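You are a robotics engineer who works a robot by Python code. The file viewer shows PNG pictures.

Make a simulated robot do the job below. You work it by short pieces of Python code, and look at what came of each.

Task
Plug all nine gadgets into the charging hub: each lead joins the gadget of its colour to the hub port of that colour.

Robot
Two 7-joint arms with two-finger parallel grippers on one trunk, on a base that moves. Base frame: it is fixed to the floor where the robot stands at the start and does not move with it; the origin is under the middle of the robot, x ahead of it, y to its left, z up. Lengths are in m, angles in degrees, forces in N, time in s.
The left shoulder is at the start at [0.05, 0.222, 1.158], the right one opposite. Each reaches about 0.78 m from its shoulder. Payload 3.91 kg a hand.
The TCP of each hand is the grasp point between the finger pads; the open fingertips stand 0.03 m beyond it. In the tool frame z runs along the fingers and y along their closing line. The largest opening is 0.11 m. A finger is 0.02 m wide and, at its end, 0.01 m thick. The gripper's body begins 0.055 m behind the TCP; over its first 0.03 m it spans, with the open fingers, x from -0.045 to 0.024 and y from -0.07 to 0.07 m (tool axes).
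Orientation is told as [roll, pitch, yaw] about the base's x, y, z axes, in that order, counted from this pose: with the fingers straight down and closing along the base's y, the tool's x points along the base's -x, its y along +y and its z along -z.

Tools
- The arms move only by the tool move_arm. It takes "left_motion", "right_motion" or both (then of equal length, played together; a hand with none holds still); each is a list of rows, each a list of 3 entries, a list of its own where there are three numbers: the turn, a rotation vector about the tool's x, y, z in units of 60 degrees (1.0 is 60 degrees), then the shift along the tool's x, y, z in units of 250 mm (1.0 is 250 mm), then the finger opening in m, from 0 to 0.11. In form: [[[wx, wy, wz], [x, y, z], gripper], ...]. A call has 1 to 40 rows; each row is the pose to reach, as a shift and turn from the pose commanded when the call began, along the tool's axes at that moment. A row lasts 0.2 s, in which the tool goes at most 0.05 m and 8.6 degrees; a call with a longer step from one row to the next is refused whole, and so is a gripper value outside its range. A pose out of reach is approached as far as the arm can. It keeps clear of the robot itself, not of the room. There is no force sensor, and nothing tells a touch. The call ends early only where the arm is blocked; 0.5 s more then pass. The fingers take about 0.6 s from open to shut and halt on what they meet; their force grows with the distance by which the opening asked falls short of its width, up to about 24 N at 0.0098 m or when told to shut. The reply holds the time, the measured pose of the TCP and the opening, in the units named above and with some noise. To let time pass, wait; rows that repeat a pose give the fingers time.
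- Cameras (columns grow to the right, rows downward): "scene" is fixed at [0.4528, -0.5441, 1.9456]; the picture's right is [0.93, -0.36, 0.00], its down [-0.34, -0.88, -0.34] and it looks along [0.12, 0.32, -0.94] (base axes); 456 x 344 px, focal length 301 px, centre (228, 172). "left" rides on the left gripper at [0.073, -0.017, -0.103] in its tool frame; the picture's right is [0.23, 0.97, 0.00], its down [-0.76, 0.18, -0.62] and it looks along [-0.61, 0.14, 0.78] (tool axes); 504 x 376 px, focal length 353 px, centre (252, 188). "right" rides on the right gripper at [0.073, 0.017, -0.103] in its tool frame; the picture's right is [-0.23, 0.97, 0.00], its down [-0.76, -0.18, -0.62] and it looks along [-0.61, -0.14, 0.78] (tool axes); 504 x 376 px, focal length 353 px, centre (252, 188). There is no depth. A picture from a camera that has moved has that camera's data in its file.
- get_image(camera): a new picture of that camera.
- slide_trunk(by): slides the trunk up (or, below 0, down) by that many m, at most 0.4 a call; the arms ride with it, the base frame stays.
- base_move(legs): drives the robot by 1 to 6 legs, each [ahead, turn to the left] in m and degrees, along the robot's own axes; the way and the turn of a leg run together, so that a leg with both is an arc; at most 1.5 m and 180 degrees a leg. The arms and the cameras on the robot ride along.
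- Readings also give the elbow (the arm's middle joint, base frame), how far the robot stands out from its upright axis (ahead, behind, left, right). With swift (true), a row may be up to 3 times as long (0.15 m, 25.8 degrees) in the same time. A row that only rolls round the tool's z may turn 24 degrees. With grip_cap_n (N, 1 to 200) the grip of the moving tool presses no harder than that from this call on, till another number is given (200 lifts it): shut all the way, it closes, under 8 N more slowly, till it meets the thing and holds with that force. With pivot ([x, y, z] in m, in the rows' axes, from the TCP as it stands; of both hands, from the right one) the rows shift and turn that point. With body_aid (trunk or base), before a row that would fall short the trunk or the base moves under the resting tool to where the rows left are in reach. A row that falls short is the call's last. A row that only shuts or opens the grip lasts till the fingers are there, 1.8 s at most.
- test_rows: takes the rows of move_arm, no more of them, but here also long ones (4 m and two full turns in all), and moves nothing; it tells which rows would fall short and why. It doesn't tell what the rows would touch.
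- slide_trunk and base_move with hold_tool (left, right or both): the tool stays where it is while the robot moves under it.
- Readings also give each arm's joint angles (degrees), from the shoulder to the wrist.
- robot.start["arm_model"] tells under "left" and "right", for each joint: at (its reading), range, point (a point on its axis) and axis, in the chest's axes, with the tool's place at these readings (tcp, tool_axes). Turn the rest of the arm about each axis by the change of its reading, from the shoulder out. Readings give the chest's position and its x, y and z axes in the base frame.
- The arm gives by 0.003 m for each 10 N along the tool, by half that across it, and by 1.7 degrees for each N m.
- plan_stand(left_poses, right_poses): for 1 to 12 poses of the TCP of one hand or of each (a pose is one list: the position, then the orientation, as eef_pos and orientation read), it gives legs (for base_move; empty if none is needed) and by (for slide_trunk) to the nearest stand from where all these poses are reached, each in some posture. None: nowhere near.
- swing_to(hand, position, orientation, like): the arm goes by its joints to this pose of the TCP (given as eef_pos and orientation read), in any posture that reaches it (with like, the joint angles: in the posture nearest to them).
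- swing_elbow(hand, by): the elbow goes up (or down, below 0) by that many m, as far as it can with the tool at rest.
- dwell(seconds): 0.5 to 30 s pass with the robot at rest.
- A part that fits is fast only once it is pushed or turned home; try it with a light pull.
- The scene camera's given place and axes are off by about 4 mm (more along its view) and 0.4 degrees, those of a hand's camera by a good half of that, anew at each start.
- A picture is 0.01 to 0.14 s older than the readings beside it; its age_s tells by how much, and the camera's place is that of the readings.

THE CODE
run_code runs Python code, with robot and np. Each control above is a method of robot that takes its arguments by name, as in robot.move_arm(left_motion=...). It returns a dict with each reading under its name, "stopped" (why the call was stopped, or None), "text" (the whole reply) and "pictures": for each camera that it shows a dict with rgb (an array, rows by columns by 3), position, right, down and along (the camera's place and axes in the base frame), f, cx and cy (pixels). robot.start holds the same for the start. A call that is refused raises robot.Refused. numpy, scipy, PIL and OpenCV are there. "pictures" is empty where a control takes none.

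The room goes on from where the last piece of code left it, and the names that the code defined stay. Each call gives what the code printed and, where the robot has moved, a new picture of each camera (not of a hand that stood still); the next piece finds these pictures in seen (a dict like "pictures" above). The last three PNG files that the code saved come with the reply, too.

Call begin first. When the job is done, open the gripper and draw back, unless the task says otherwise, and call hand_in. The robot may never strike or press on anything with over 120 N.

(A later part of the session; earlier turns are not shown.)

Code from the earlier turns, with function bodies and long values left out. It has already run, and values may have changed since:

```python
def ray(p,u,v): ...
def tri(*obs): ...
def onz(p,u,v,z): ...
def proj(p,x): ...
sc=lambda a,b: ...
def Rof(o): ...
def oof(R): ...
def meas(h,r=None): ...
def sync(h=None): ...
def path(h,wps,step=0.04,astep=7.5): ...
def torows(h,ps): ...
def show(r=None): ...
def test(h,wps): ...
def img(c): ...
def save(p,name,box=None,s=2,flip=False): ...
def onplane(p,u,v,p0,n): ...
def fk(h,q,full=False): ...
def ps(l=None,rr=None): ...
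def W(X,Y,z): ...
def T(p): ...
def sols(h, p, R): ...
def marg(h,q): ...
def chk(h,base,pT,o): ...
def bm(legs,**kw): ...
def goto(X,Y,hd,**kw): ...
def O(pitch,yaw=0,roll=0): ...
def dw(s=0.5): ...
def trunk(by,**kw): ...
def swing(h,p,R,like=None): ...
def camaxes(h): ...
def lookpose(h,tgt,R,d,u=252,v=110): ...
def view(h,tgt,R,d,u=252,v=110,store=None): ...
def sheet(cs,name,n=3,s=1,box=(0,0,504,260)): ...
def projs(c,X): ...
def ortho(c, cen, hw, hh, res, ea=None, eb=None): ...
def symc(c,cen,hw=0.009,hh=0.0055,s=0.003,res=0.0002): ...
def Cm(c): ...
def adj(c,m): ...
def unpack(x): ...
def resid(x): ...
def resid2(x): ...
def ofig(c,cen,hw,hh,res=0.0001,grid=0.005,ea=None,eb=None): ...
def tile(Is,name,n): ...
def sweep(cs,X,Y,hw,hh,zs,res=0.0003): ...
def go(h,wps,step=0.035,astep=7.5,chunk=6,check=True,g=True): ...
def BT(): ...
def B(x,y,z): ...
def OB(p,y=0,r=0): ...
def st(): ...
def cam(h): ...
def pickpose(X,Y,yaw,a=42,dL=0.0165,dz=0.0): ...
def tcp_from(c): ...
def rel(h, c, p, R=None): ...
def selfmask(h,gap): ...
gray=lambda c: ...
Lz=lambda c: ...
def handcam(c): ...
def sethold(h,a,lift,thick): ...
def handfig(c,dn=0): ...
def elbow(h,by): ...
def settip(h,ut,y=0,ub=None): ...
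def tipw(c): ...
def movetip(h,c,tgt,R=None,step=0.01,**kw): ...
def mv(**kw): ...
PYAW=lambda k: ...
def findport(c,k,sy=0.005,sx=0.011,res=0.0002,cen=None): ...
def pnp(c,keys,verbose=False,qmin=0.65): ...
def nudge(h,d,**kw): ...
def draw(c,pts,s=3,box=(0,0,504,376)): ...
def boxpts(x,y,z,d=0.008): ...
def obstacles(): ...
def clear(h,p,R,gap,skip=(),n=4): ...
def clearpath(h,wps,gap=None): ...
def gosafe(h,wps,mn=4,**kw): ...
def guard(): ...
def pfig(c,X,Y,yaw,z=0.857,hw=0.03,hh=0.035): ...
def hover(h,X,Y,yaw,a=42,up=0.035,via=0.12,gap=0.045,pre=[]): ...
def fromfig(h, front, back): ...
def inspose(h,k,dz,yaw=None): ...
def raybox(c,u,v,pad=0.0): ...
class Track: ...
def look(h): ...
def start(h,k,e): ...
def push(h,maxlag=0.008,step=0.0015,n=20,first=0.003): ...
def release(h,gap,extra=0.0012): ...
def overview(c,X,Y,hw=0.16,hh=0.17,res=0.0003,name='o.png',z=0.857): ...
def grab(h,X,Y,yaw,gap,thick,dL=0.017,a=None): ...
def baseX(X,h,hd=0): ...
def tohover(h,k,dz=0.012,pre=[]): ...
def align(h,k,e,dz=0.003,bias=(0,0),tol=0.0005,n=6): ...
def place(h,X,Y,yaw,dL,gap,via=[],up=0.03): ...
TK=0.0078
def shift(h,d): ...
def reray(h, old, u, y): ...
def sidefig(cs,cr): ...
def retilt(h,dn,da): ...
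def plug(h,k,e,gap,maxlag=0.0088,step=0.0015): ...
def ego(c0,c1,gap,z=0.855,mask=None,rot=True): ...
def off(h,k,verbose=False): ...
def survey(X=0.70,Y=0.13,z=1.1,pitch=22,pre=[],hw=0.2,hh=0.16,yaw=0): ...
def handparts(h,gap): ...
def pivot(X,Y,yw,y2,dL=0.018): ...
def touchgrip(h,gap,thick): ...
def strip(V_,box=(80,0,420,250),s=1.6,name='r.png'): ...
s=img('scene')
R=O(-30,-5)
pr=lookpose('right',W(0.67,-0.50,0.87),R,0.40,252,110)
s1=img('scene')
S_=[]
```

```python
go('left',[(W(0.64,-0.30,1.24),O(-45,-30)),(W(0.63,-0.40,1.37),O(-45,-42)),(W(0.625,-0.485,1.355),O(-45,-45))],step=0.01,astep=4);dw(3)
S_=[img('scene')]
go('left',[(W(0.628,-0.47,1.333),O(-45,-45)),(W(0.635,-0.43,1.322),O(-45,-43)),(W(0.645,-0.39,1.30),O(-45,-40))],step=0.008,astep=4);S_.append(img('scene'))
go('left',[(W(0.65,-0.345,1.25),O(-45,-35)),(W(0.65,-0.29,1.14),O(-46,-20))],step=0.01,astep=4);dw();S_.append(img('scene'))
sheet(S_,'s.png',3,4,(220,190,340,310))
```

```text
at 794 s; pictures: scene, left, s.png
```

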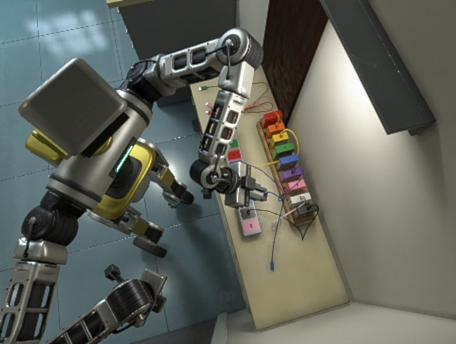

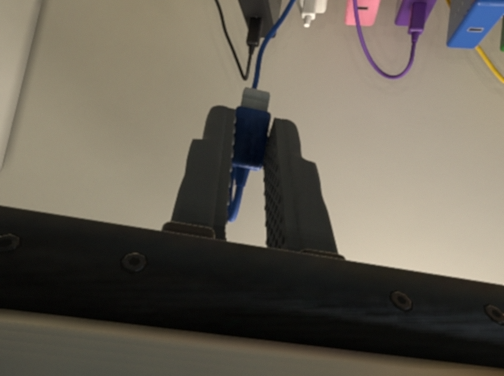

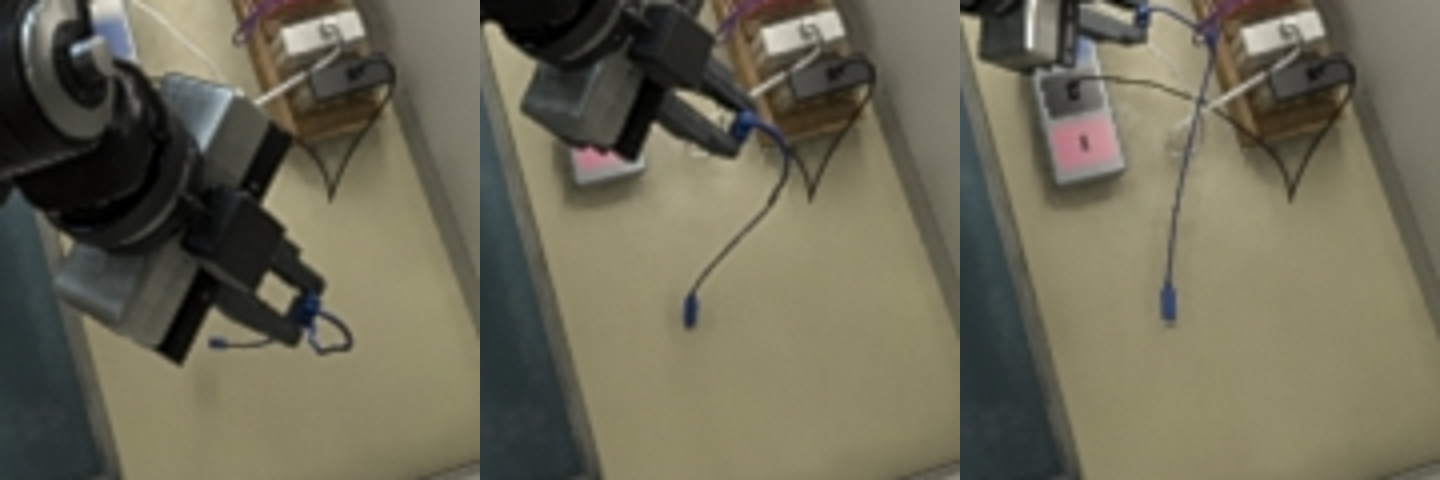

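```python
e=tohover('left','hblue',pre=[(W(0.63,-0.25,1.03),O(-47,-8))])
e,d=align('left','hblue',e)
save(e,'r.png',(20,0,500,200),3,True)
```

```text
seated clearance [(3.3, 'fing', 'hub'), (15.0, 'fing', 'plughblack'), (15.0, 'fing', 'plughwhite'), (43.3, 'fing', 'table')]
hblue [ 2.3 -0.5  0. ] 0.92
hpink [ 2.6 -1.7  0. ] 0.97
  tip [-0.14 -2.1  10.93] ori [  0.1 -47.4  -3.4] [('hblue', 0.03), ('hpink', 0.03)]
left [ 0.6157 -0.2466  0.9402] [ -0.  -47.4  -3.5] 0.015 [92.5, 6.2, -128.8, 112.4, 52.2, -95.6, 153.8] elb [ 0.668  -0.1091  1.243 ]
right [ 0.3218 -0.4735  1.1495] [ -0.1   0.1 -40.1] 0.0296 [101.0, 70.2, -80.4, 128.3, 105.6, -103.2, 59.9] elb [ 0.0492 -0.5503  1.2696]
base [  0.246   -0.0628 -40.3   ] chest z 1.2434 t 797.1
  tip [0.29 0.95 4.7 ] ori [  0.2 -47.4  -3.5] [('hblue', 0.03), ('hpink', 0.03)]
  tip [0.08 0.01 3.75] ori [  0.1 -47.4  -3.5] [('hblue', 0.03), ('hpink', 0.03)]
at 799 s; pictures: scene, left, o.png, r.png
```

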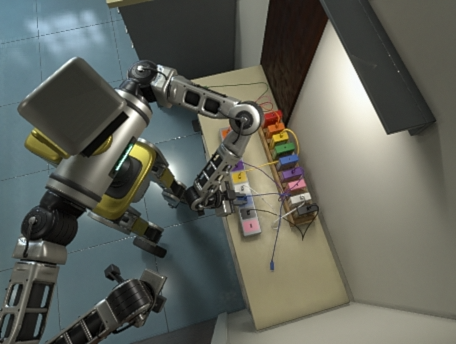

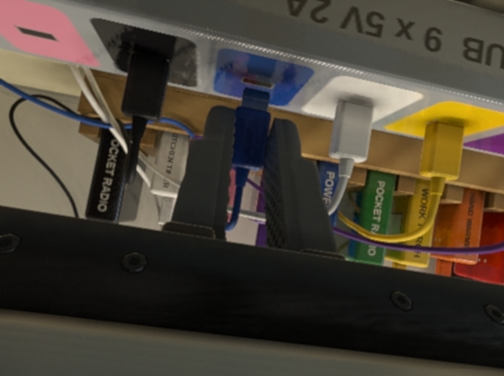

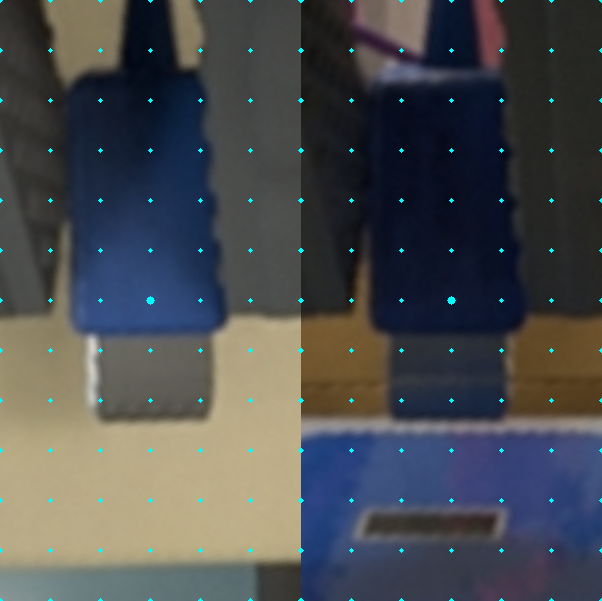

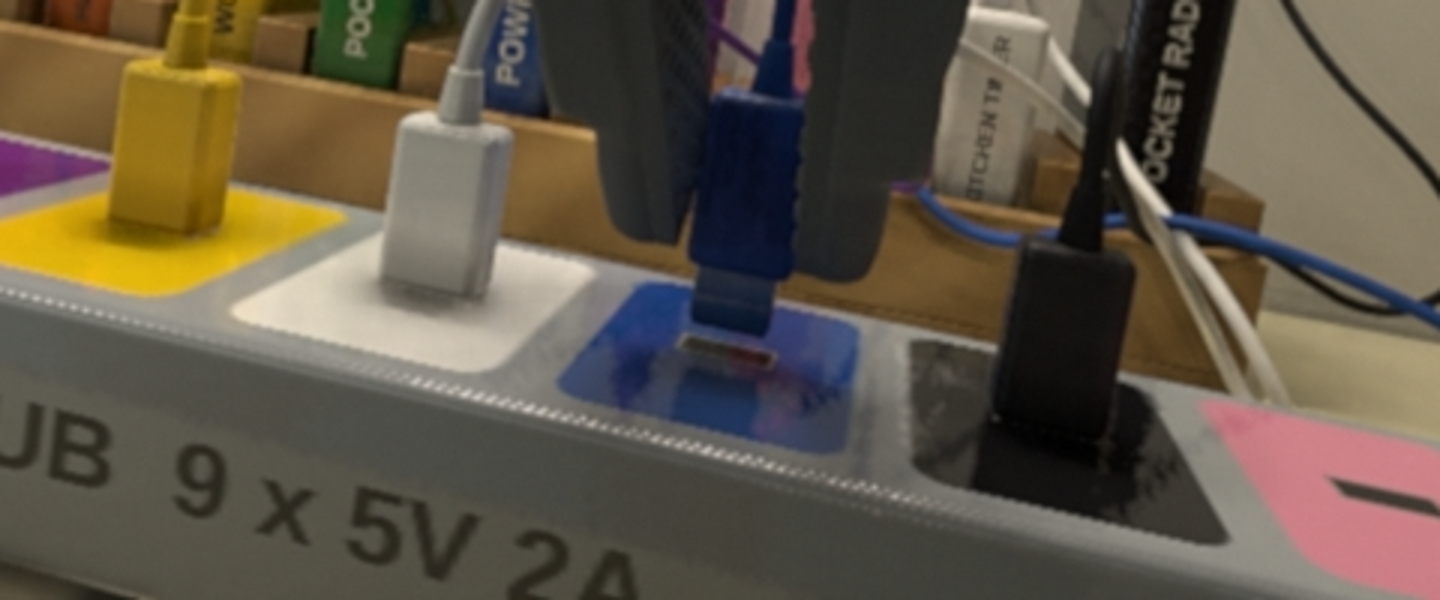

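```python
ok=plug('left','hblue',e,0.024)
```

```text
cmd 1.3 tip [-0.8   0.05  1.72] ori [  0.1 -47.4  -3.4] 117
  cmd -0.2 tip [0.16 0.87 0.59] ori [  0.2 -47.5  -3.4] 110
  cmd -1.7 tip [ 0.23  0.39 -0.39] ori [  0.2 -47.5  -3.4] 82
  cmd -3.2 tip [ 0.11 -0.43 -1.42] ori [  0.2 -47.8  -3.4] 84
  cmd -4.7 tip [ 0.09 -0.51 -1.64] ori [  0.2 -47.9  -3.4] 87
  cmd -6.2 tip [ 0.17 -0.65 -2.32] ori [  0.1 -48.   -3.4] 79
  cmd -7.7 tip [ 0.19 -0.47 -2.92] ori [  0.1 -48.   -3.4] 79
  cmd -9.2 tip [ 0.15 -0.57 -4.17] ori [ -0.  -48.3  -3.3] 63
  cmd -10.7 tip [-0.04 -0.63 -4.44] ori [ -0.2 -48.3  -3.2] 80
  cmd -12.2 tip [ 0.06 -0.6  -6.66] ori [  0.1 -48.3  -3.3] 65
  cmd -13.7 tip [ 0.01 -0.6  -8.37] ori [  0.1 -48.2  -3.4] 66
  cmd -15.2 tip [ 0.11 -0.51 -8.89] ori [  0.1 -48.5  -3.3] 60
  cmd -16.7 tip [ 0.16 -0.41 -8.82] ori [  0.1 -48.4  -3.3] 62
  cmd -18.2 tip [ 0.16 -0.45 -8.82] ori [  0.1 -48.7  -3.3] 54
depth 8.82 of 9.2 lag 9.4 True
  cmd -11.0 tip [ 0.05 -0.53 -8.94] ori [  0.1 -48.4  -3.3] 65
at 810 s; pictures: scene, left, r.png
```

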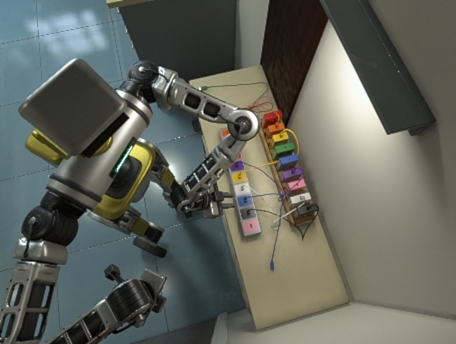

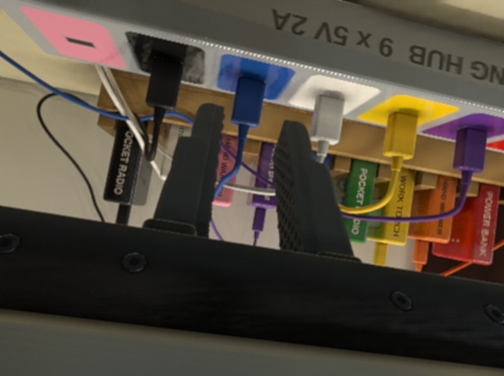

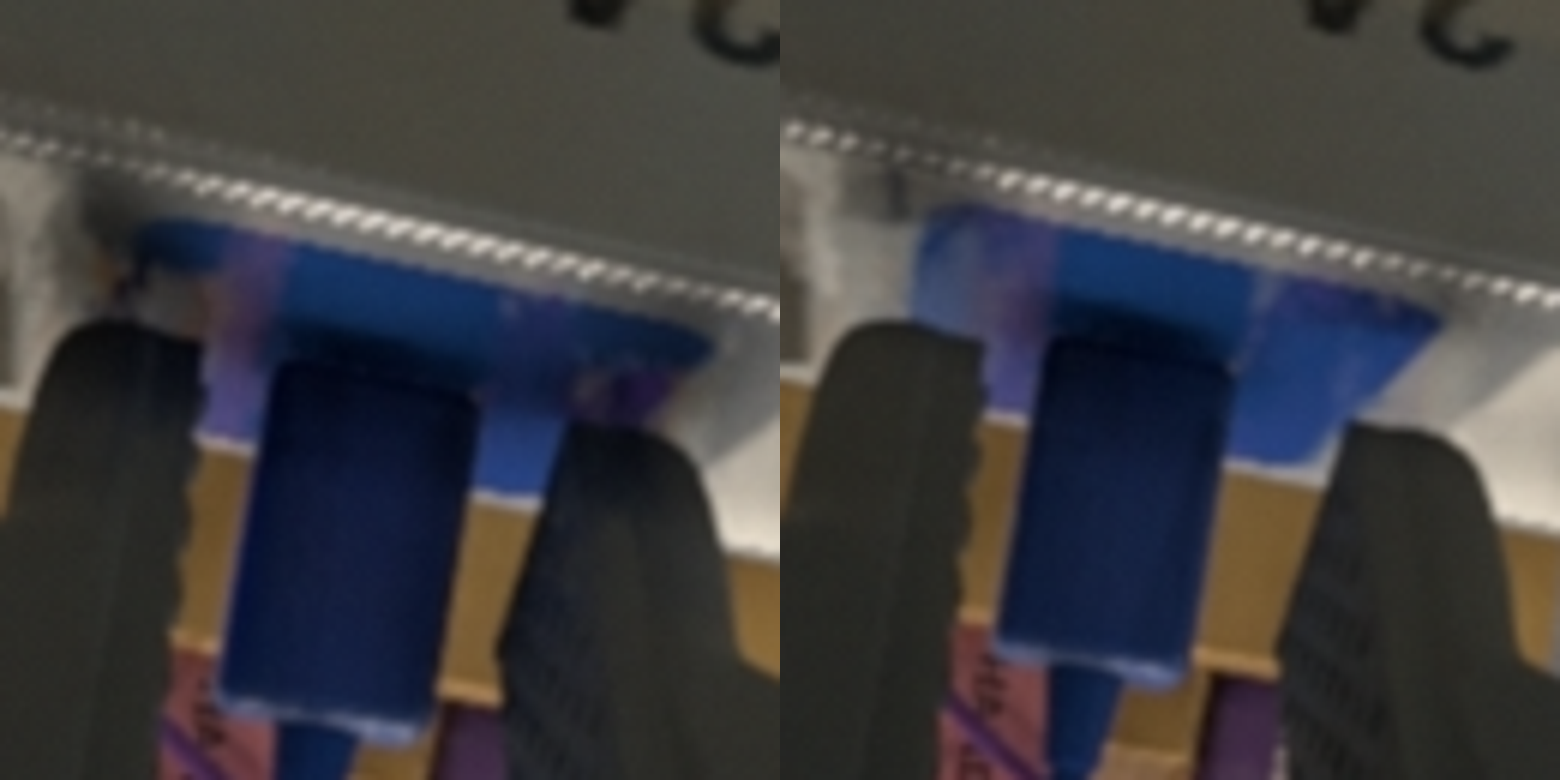

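```python
gosafe('left',[(W(0.61,-0.25,1.06),O(-35,-12)),(W(0.66,-0.15,1.17),O(-5,-35)),(B(0.38,0.22,1.18),OB(0))])
bm([[0,40.3]]);baseX(0.268,None);st()
gosafe('right',[(W(0.66,-0.45,1.08),O(15,10),0.11)]);dw();c=cam('right');overview(c,0.70,-0.45,0.13,0.11)
```

```text
left [0.6469 0.1563 1.1822] [-0.1 -0.1  0.2] 0.0239 [114.5, 55.3, -93.4, 113.9, 109.6, -99.5, 59.9] elb [0.4867 0.3908 1.3183]
right [ 0.5897 -0.3269  1.1496] [0.1 0.  0.2] 0.0296 [100.8, 70.0, -79.8, 128.2, 105.8, -103.5, 60.1] elb [ 0.4338 -0.559   1.267 ]
base [ 0.2676 -0.0629  0.1   ] chest z 1.241 t 817.5
at 820 s; pictures: scene, right, left, o.png
```

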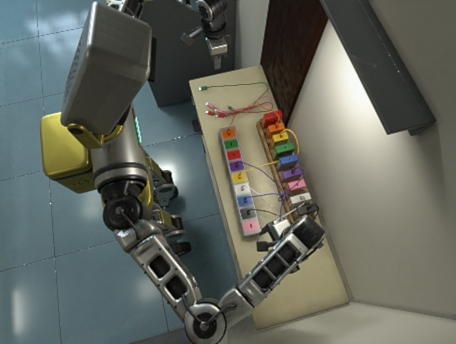

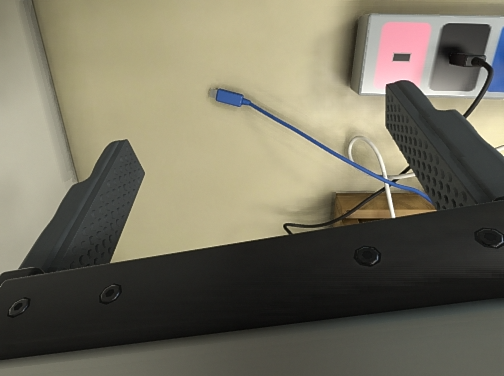

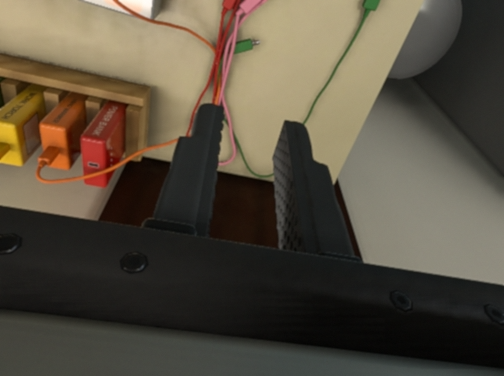

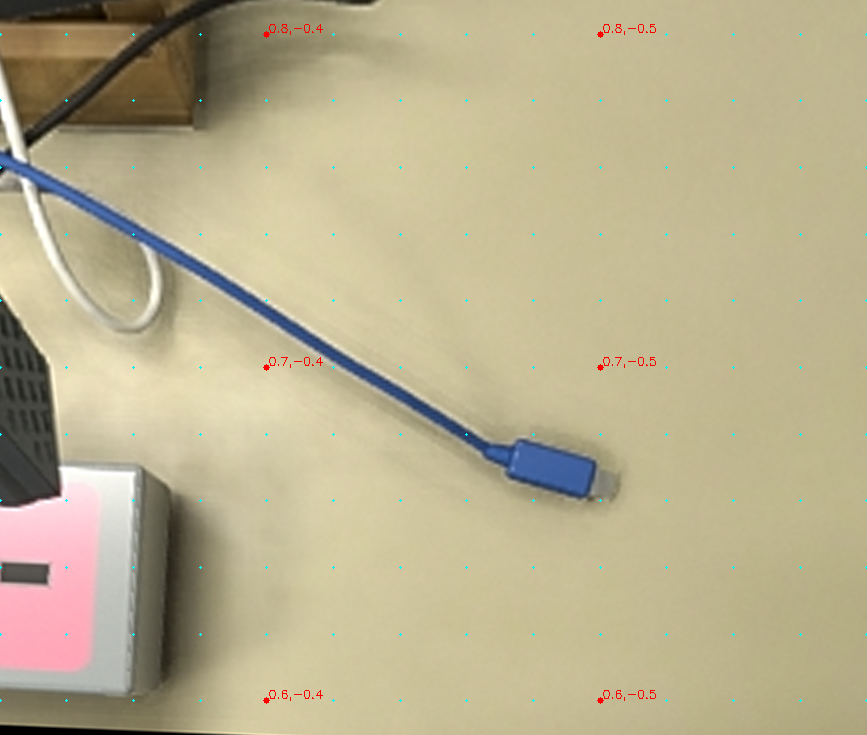

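```python
hover('right',0.666,-0.4975,74)
```

```text
grasp clearance [(12.6, 'box', 'hub'), (31.4, 'rail', 'hub'), (38.4, 'box', 'table'), (39.4, 'flange', 'gblack')]
left [0.6462 0.1552 1.1824] [-0.1 -0.1  0.2] 0.0239 [114.3, 55.4, -93.5, 114.0, 109.4, -99.3, 59.9] elb [0.4876 0.3921 1.3179]
right [ 0.6719 -0.4708  0.9172] [ 0.1 42.  74.2] 0.0454 [80.7, 51.1, -112.8, 91.7, 62.5, -97.7, -26.2] elb [ 0.5157 -0.5079  1.2036]
base [ 0.2677 -0.063   0.1   ] chest z 1.2434 t 824.7
at 825 s; pictures: scene, right, o.png
```

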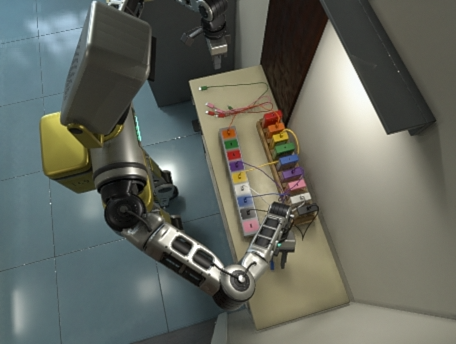

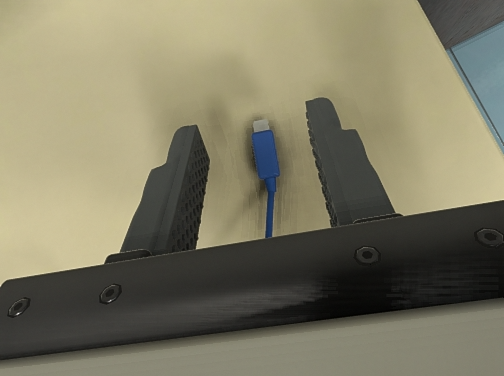

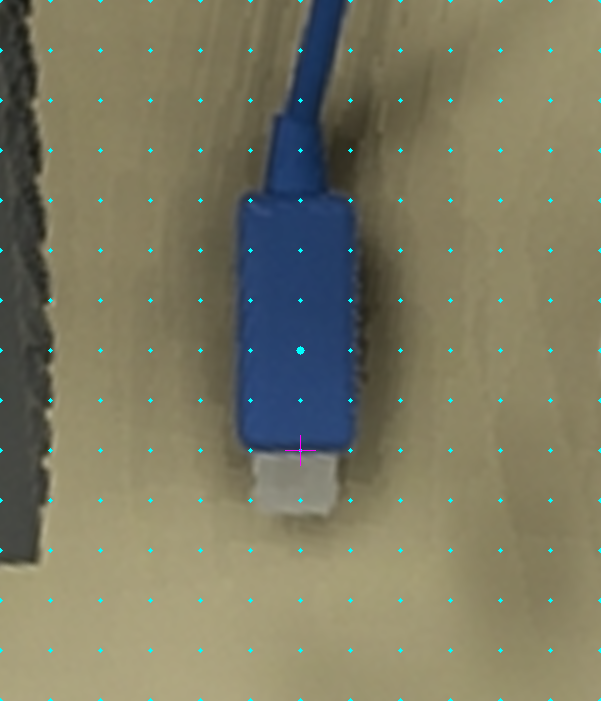

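```python
grab('right',*fromfig('right',(295,451),(297,194)),0.021,TK,dL=0.018)
```

```text
[ 0.6655 -0.4975 73.5541] [(11.7, 'box', 'hub'), (30.1, 'rail', 'hub'), (38.4, 'box', 'table'), (38.6, 'flange', 'gblack')]
descent [852.4 852.1 851.  850.2 850.2 849.5 849.2 849.1] 23
gap 0.0111 lift 0 a 42.32975725653519 ori [-0.1825 42.3284 67.2731]
gap 0.0111
at 834 s; pictures: scene, right, o.png
```

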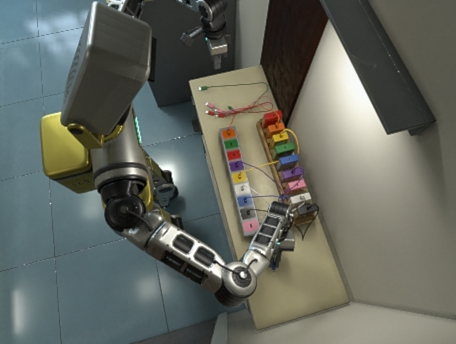

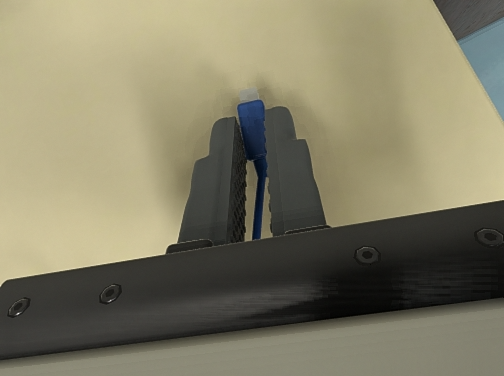

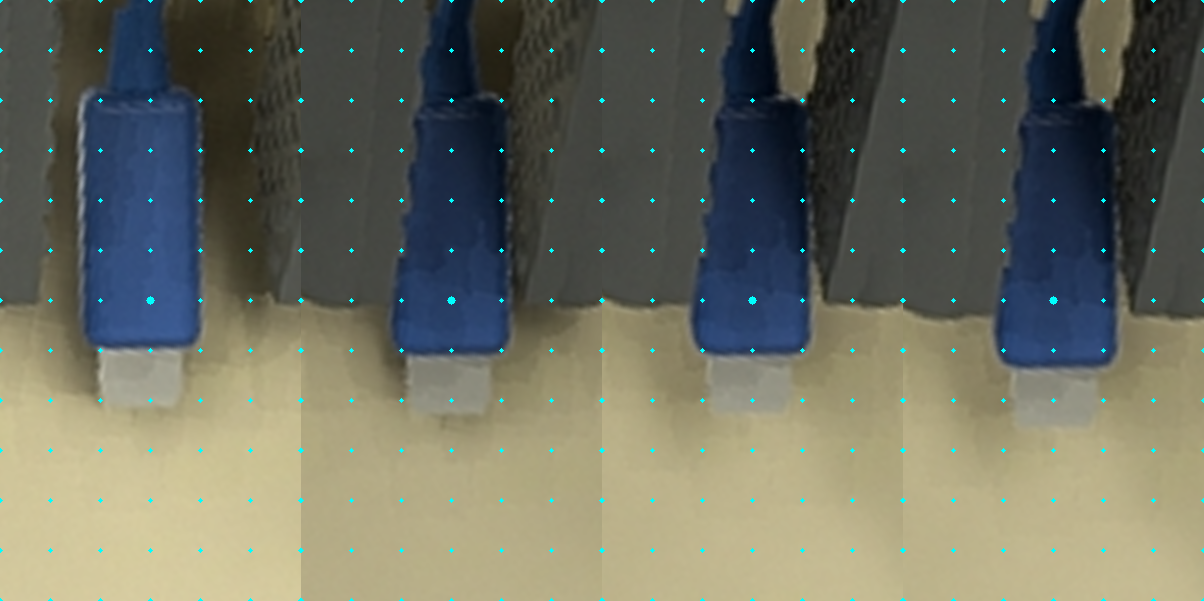

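```python
settip('right',0.0273,-0.0001,0.0205)
e=tohover('right','gblue',pre=[(W(0.67,-0.45,1.03),O(30,60)),(W(0.67,-0.30,1.09),O(0,20)),(W(0.67,-0.12,1.09),O(-22,0)),(W(0.74,-0.15,1.08),O(-44,0))])
e,d=align('right','gblue',e)
save(e,'r.png',(20,0,500,200),3,True)
```

```text
seated clearance [(4.1, 'fing', 'gblue'), (12.2, 'fing', 'ggreen'), (17.8, 'fing', 'pluggpurple'), (26.7, 'fing', 'gpurple')]
ggreen [ 0.7 -0.9  0. ] 0.94
gblue [ 0.8 -1.1  0. ] 0.82
gpink [ 0.3 -1.3  0. ] 0.92
  tip [ 0.18  0.53 10.56] ori [ -0.5 -47.8   0. ] [('ggreen', 0.07), ('gblue', 0.17), ('gpink', 0.06)]
left [0.6463 0.1559 1.1819] [-0.1 -0.1  0.2] 0.0239 [115.4, 54.9, -92.6, 112.9, 110.7, -100.7, 59.8] elb [0.4844 0.3873 1.3103]
right [ 0.7986 -0.1607  1.0248] [ -0.2 -47.8  -0.1] 0.0111 [90.6, 31.9, -106.3, 109.3, 35.1, -71.4, 93.6] elb [ 0.5795 -0.4274  1.23  ]
base [ 0.2677 -0.063   0.1   ] chest z 1.2315 t 841.7
  tip [-0.31 -0.45  4.95] ori [ -0.2 -47.3  -0.1] [('ggreen', 0.05), ('gblue', 0.16), ('gpink', 0.07)]
  tip [-0.41 -0.47  3.87] ori [ -0.2 -47.4  -0.1] [('ggreen', 0.05), ('gblue', 0.14), ('gpink', 0.06)]
  tip [-0.17  0.64  2.78] ori [ -0.2 -47.4  -0.1] [('ggreen', 0.08), ('gblue', 0.17), ('gpink', 0.05)]
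  tip [-0.43 -0.54  2.77] ori [ -0.2 -47.3  -0.1] [('ggreen', 0.07), ('gblue', 0.17), ('gpink', 0.06)]
  tip [-0.51 -0.34  2.8 ] ori [ -0.2 -47.3  -0.1] [('ggreen', 0.06), ('gblue', 0.15), ('gpink', 0.05)]
  tip [-0.67  0.95  3.51] ori [ -0.2 -47.3  -0.1] [('ggreen', 0.05), ('gblue', 0.17), ('gpink', 0.08)]
  tip [ 0.61 -0.8   2.91] ori [ -0.2 -47.3  -0.1] [('ggreen', 0.05), ('gblue', 0.15), ('gpink', 0.07)]
at 849 s; pictures: scene, right, o.png, r.png
```

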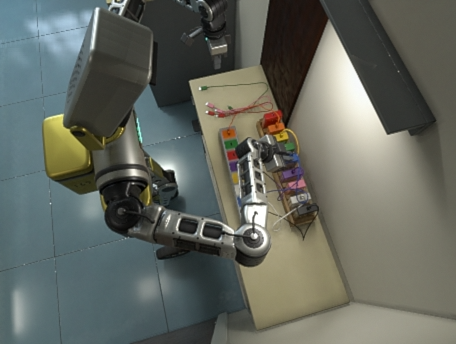

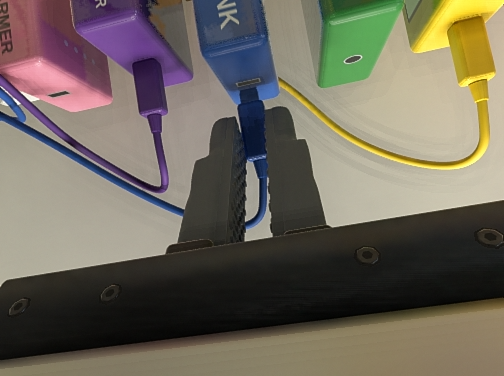

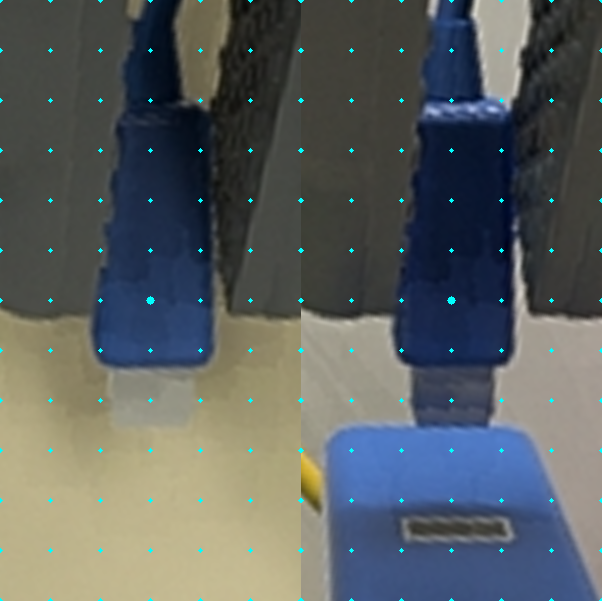

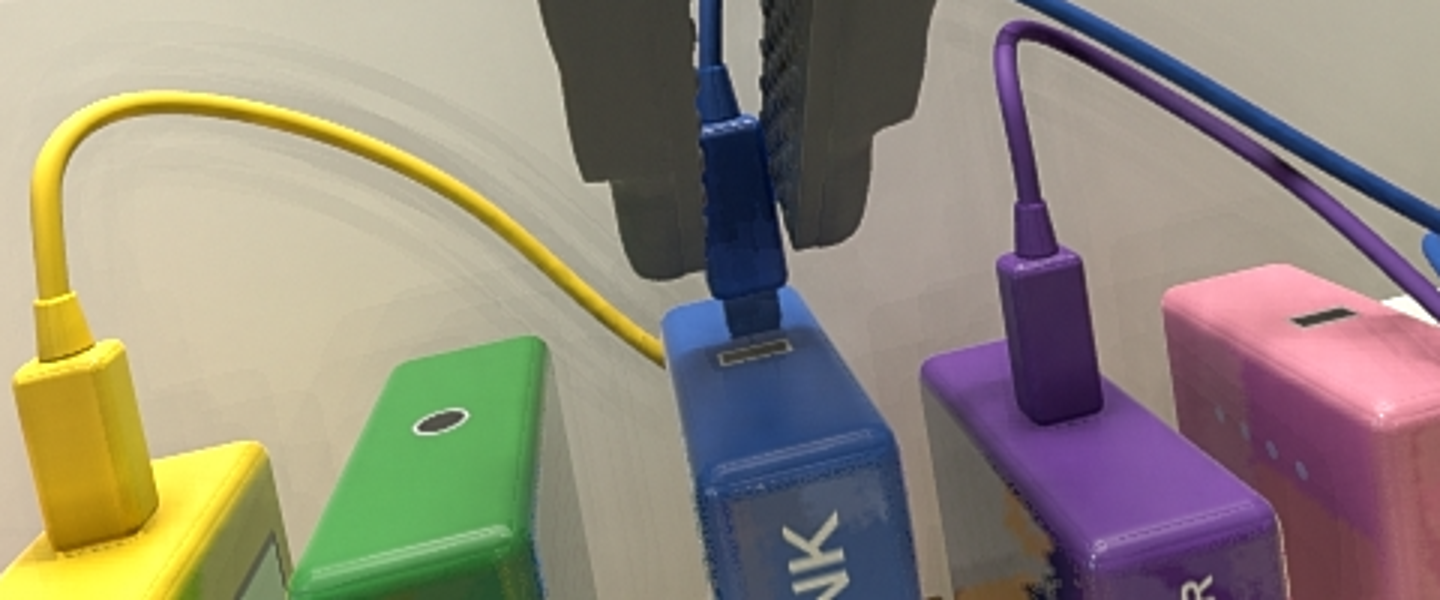

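```python
def trim(h,k,e,d,n=5,tol=0.00055):
    for i in range(n):
        if np.hypot(d[0],d[1])<tol:break
        nudge(h,[-0.45*d[0],-0.45*d[1],0]);dw();e,d=off(h,k)
    return e,d
e,d=trim('right','gblue',e,d)
ok=plug('right','gblue',e,0.019,step=0.0013)
```

```text
tip [-0.28  0.58  2.9 ] ori [ -0.2 -47.3  -0. ] [('ggreen', 0.07), ('gblue', 0.2), ('gpink', 0.07)]
  tip [-0.23  0.44  2.93] ori [ -0.2 -47.3  -0. ] [('ggreen', 0.05), ('gblue', 0.14), ('gpink', 0.06)]
  cmd 0.4 tip [-0.17  0.3   1.51] ori [ -0.2 -47.4  -0.1] 94
  cmd -0.9 tip [-0.22 -0.46  0.67] ori [ -0.2 -47.3  -0.1] 76
  cmd -2.2 tip [ 0.17 -0.49  0.04] ori [ -0.2 -47.4  -0.2] 47
  cmd -3.5 tip [ 0.25 -0.03 -0.6 ] ori [ -0.1 -47.6   0. ] 61
  cmd -4.8 tip [-0.19  0.05 -1.04] ori [ -0.2 -47.6  -0. ] 47
  cmd -6.1 tip [-0.23  0.11 -1.76] ori [ -0.2 -47.6  -0.1] 56
  cmd -7.4 tip [-0.18  0.21 -2.64] ori [ -0.2 -47.8  -0. ] 65
  cmd -8.7 tip [-0.15  0.28 -2.64] ori [  0.  -47.7  -0.1] 75
  cmd -10.0 tip [-0.15  0.28 -2.91] ori [  0.1 -47.9  -0.1] 73
  cmd -11.3 tip [-0.21  0.19 -6.01] ori [  0.1 -47.8  -0.2] 61
  cmd -12.6 tip [-0.11  0.19 -6.3 ] ori [  0.  -47.9  -0.1] 55
  cmd -13.9 tip [-0.16  0.22 -6.3 ] ori [  0.  -47.9  -0.1] 65
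  cmd -15.2 tip [-0.14  0.34 -6.4 ] ori [  0.1 -48.1  -0.1] 60
  cmd -16.5 tip [-0.01  0.34 -6.54] ori [  0.  -48.   -0.1] 29
depth 6.54 of 6.8 lag 9.9 True
  cmd -8.7 tip [-0.16  0.37 -6.37] ori [ -0.1 -47.8   0. ] 67
at 862 s; pictures: scene, right, r.png
```

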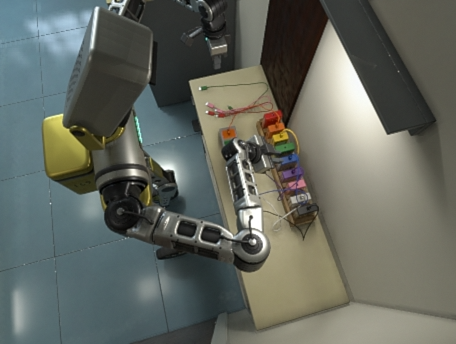

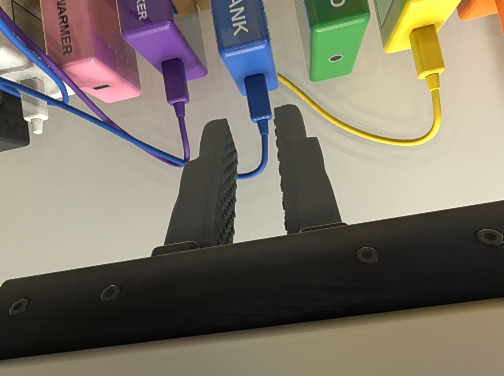

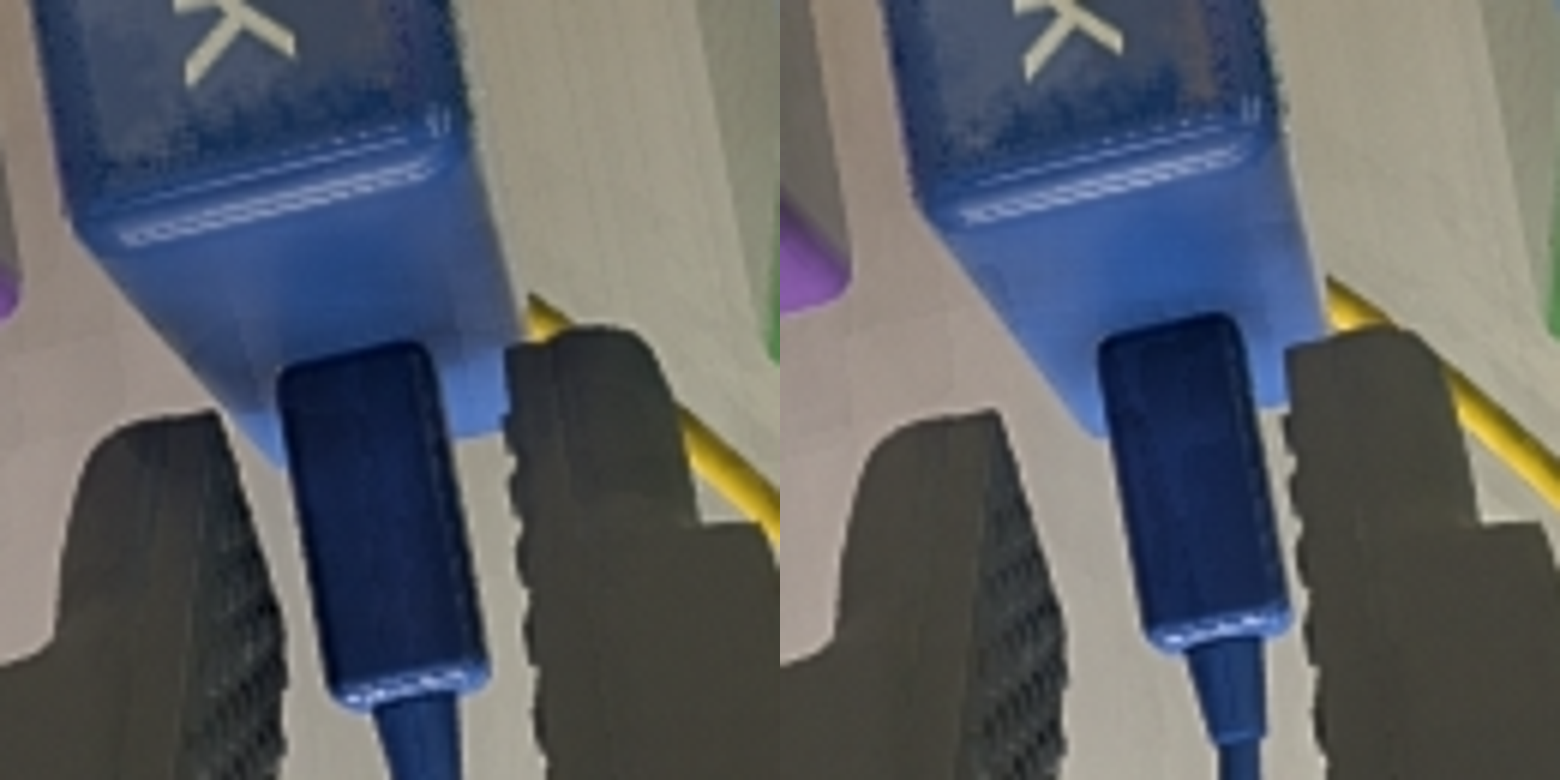

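```python
st()
gosafe('right',[(W(0.72,-0.17,1.10),O(-30)),(W(0.68,-0.24,1.15),O(0),0.11)])
st()
```

```text
left [0.6464 0.1551 1.1817] [-0.1 -0.1  0.2] 0.0239 [115.3, 55.0, -92.7, 113.0, 110.6, -100.6, 59.8] elb [0.4844 0.3873 1.3103]
right [ 0.7599 -0.1628  1.0355] [  0.3 -47.2  -0.5] 0.0188 [90.8, 34.4, -104.9, 118.5, 35.1, -77.6, 96.5] elb [ 0.5752 -0.4362  1.2334]
base [ 0.2677 -0.063   0.1   ] chest z 1.233 t 861.6
left [0.6464 0.1552 1.1818] [-0.1 -0.1  0.2] 0.0239 [115.3, 54.9, -92.6, 112.9, 110.6, -100.7, 59.8] elb [0.4844 0.3873 1.3103]
right [ 0.6794 -0.2395  1.1512] [0.  0.2 0.3] 0.1096 [106.6, 45.0, -89.7, 106.7, 104.9, -98.2, 62.5] elb [ 0.5343 -0.4843  1.2982]
base [ 0.2677 -0.063   0.1   ] chest z 1.232 t 864.0
at 864 s; pictures: scene, right
```

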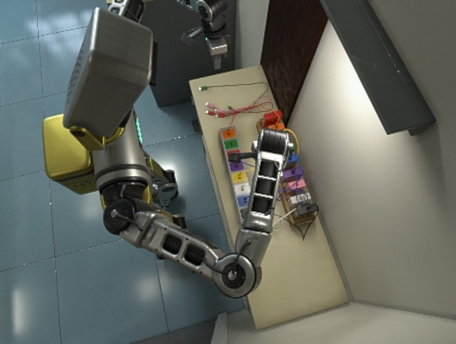

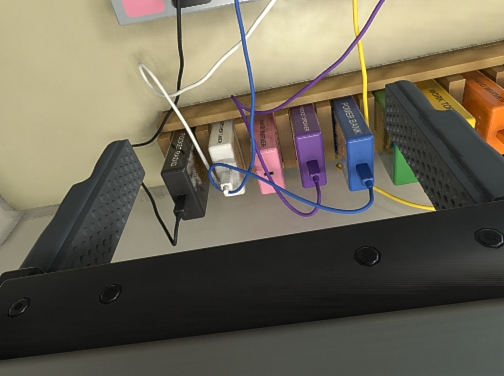

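```python
from PIL import Image
c=seen['right']
im=Image.fromarray(c['rgb']).crop((140,60,420,270)).resize((1120,840),Image.LANCZOS).rotate(180)
im.save('o.png')
```

```text
ray (p, u, v)
tri (*obs)
onz (p, u, v, z)
proj (p, x)
sc (a, b)
Rof (o)
oof (R)
meas (h, r=None)
sync (h=None)
path (h, wps, step=0.04, astep=7.5)
torows (h, ps)
show (r=None)
mv (**kw)
test (h, wps)
img (c)
save (p, name, box=None, s=2, flip=False)
onplane (p, u, v, p0, n)
fk (h, q, full=False)
ps (l=None, rr=None)
W (X, Y, z)
T (p)
sols (h, p, R)
marg (h, q)
chk (h, base, pT, o)
bm (legs, **kw)
goto (X, Y, hd, **kw)
O (pitch, yaw=0, roll=0)
dw (s=0.5)
trunk (by, **kw)
swing (h, p, R, like=None)
camaxes (h)
lookpose (h, tgt, R, d, u=252, v=110)
view (h, tgt, R, d, u=252, v=110, store=None)
sheet (cs, name, n=3, s=1, box=(0, 0, 504, 260))
projs (c, X)
ortho (c, cen, hw, hh, res, ea=None, eb=None)
symc (c, cen, hw=0.009, hh=0.0055, s=0.003, res=0.0002)
Cm (c)
adj (c, m)
unpack (x)
resid (x)
resid2 (x)
ofig (c, cen, hw, hh, res=0.0001, grid=0.005, ea=None, eb=None)
tile (Is, name, n)
sweep (cs, X, Y, hw, hh, zs, res=0.0003)
guard ()
go (h, wps, step=0.035, astep=7.5, chunk=6, check=True, g=True)
BT ()
B (x, y, z)
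OB (p, y=0, r=0)
st ()
cam (h)
pickpose (X, Y, yaw, a=42, dL=0.0165, dz=0.0)
tcp_from (c)
rel (h, c, p, R=None)
selfmask (h, gap)
gray (c)
ego (c0, c1, gap, z=0.855, mask=None, rot=True)
Lz (c)
handcam (c)
sethold (h, a, lift, thick)
handfig (c, dn=0)
elbow (h, by)
settip (h, ut, y=0, ub=None)
tipw (c)
pnp (c, keys, verbose=False, qmin=0.65)
movetip (h, c, tgt, R=None, step=0.01, **kw)
_mv (left=None, right=None, step=0.04, astep=7.5, **kw)
PYAW (k)
findport (c, k, sy=0.005, sx=0.011, res=0.0002, cen=None)
off (h, k, verbose=False)
nudge (h, d, **kw)
draw (c, pts, s=3, box=(0, 0, 504, 376))
boxpts (x, y, z, d=0.008)
handparts (h, gap)
obstacles ()
clear (h, p, R, gap, skip=(), n=4)
clearpath (h, wps, gap=None)
gosafe (h, wps, mn=4, **kw)
pfig (c, X, Y, yaw, z=0.857, hw=0.03, hh=0.035)
hover (h, X, Y, yaw, a=42, up=0.035, via=0.12, gap=0.045, pre=[])
fromfig (h, front, back)
grab (h, X, Y, yaw, gap, thick, dL=0.017, a=None)
inspose (h, k, dz, yaw=None)
align (h, k, e, dz=0.003, bias=(0, 0), tol=0.0005, n=6)
raybox (c, u, v, pad=0.0)
look (h)
start (h, k, e)
push (h, maxlag=0.008, step=0.0015, n=20, first=0.003)
release (h, gap, extra=0.0012)
overview (c, X, Y, hw=0.16, hh=0.17, res=0.0003, name='o.png', z=0.857)
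touchgrip (h, gap, thick)
baseX (X, h, hd=0)
place (h, X, Y, yaw, dL, gap, via=[], up=0.03)
shift (h, d)
plug (h, k, e, gap, maxlag=0.0088, step=0.0015)
reray (h, old, u, y)
sidefig (cs, cr)
retilt (h, dn, da)
survey (X=0.7, Y=0.13, z=1.1, pitch=22, pre=[], hw=0.2, hh=0.16, yaw=0)
pivot (X, Y, yw, y2, dL=0.018)
strip (V_, box=(80, 0, 420, 250), s=1.6, name='r.png')
trim (h, k, e, d, n=5, tol=0.00055)
at 864 s; pictures: o.png
```

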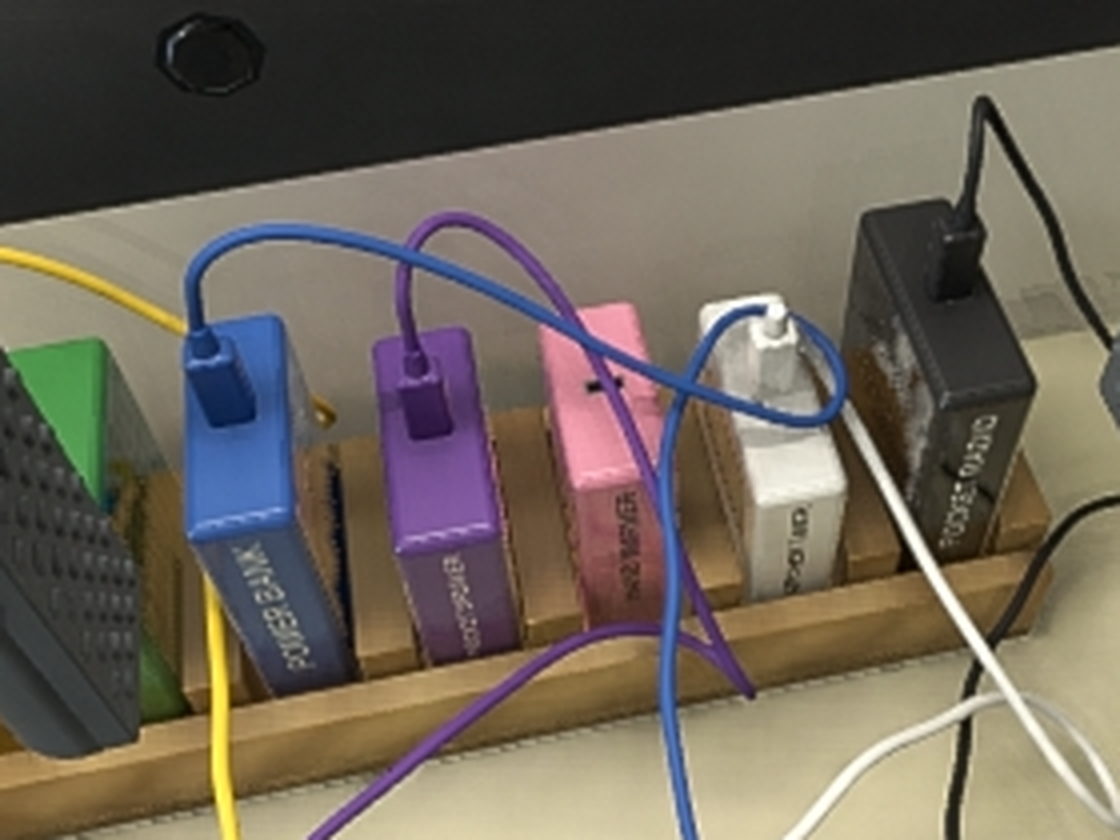

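```python
gosafe('right',[(W(0.60,-0.33,1.17),O(0),0.03)])
c=survey(0.69,0.15,1.06,22)
st()
```

```text
left [0.6889 0.1479 1.0626] [ 0.  22.  -0.1] 0.1098 [99.2, 42.0, -102.4, 89.6, 112.8, -99.2, 46.8] elb [0.5494 0.3433 1.2663]
right [ 0.5997 -0.3296  1.1707] [-0.   0.3  0.5] 0.0298 [110.6, 67.7, -85.9, 123.1, 109.8, -105.0, 58.0] elb [ 0.4399 -0.5536  1.2804]
base [ 0.2677 -0.063   0.1   ] chest z 1.2334 t 867.6
at 868 s; pictures: scene, right, left, o.png
```

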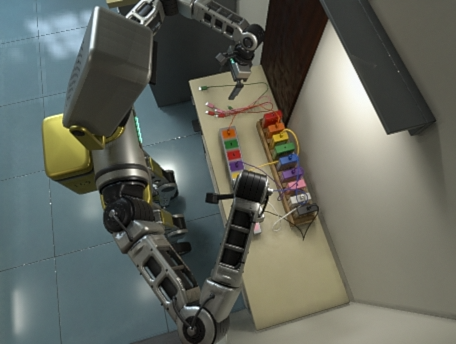

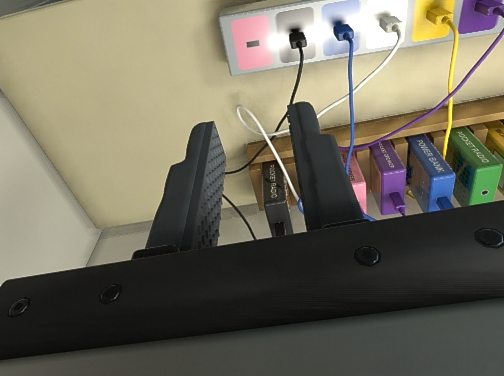

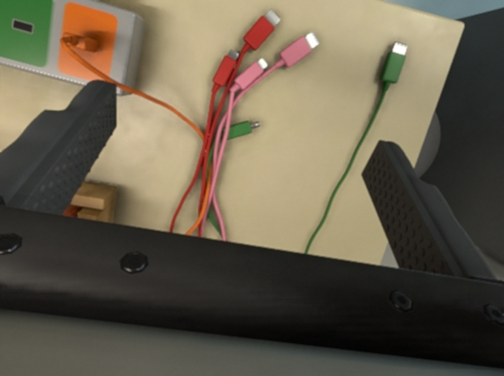

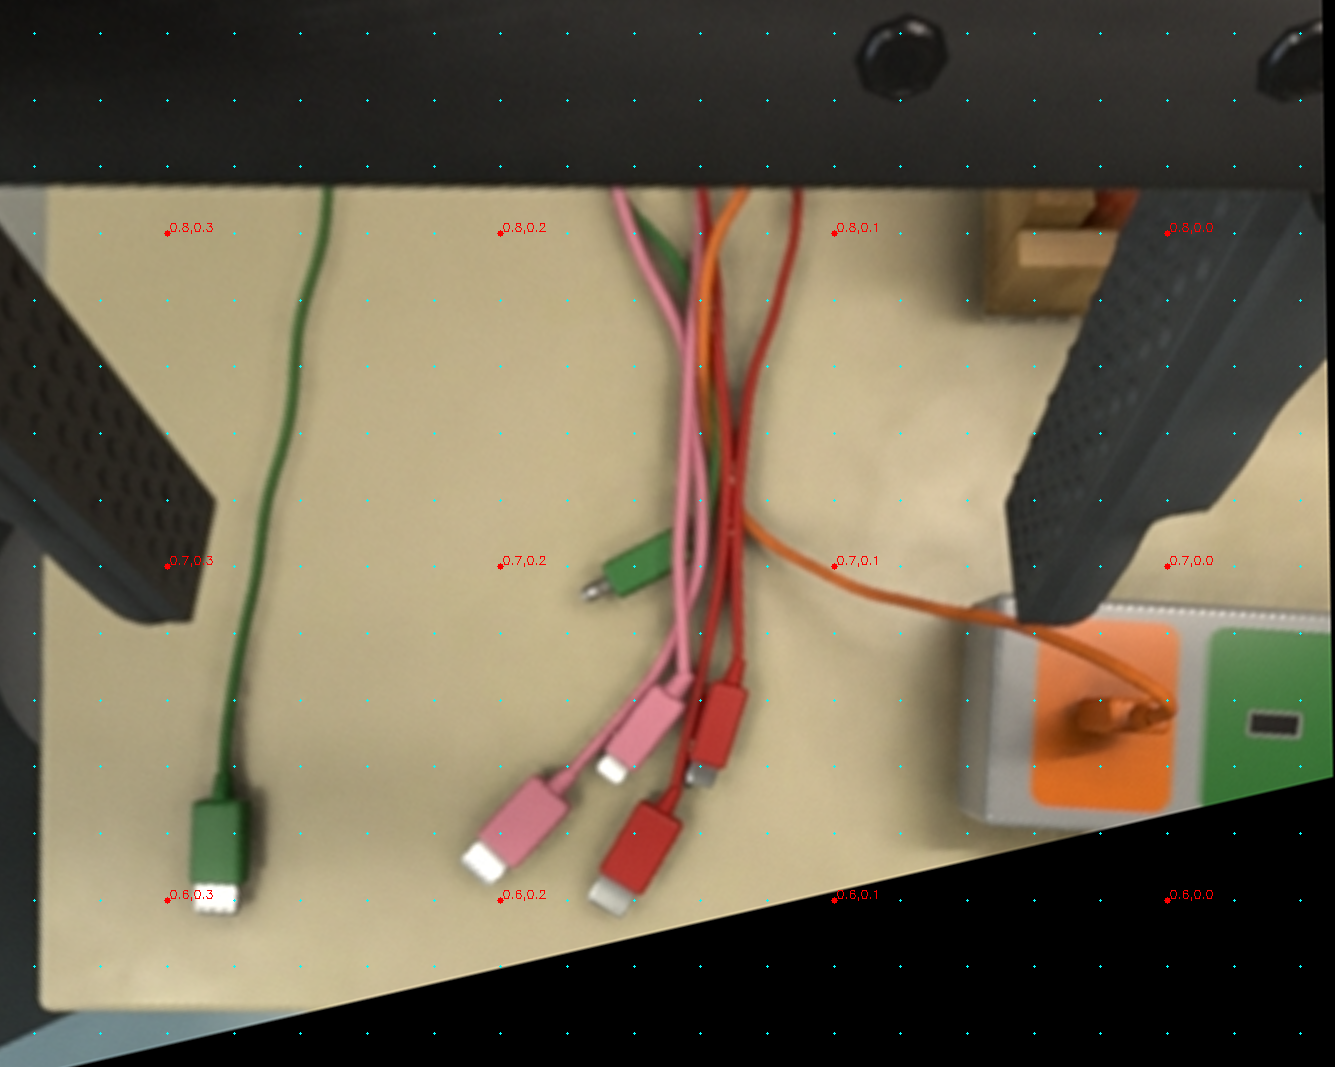

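```python
hover('left',0.615,0.2015,-44,gap=0.035)
```

```text
grasp clearance [(34.6, 'box', 'hub'), (38.4, 'box', 'table'), (40.1, 'rail', 'hub'), (46.8, 'flange', 'gred')]
left [0.6346 0.1795 0.9145] [ -0.2  41.6 -44.2] 0.0347 [87.2, 30.1, -120.1, 88.0, 98.5, -99.0, 12.8] elb [0.5823 0.2917 1.208 ]
right [ 0.5997 -0.3296  1.1707] [-0.   0.3  0.5] 0.0298 [110.9, 67.5, -85.7, 122.9, 110.2, -105.4, 58.0] elb [ 0.4403 -0.5554  1.2818]
base [ 0.2677 -0.063   0.1   ] chest z 1.2309 t 871.0
at 871 s; pictures: scene, left, o.png
```

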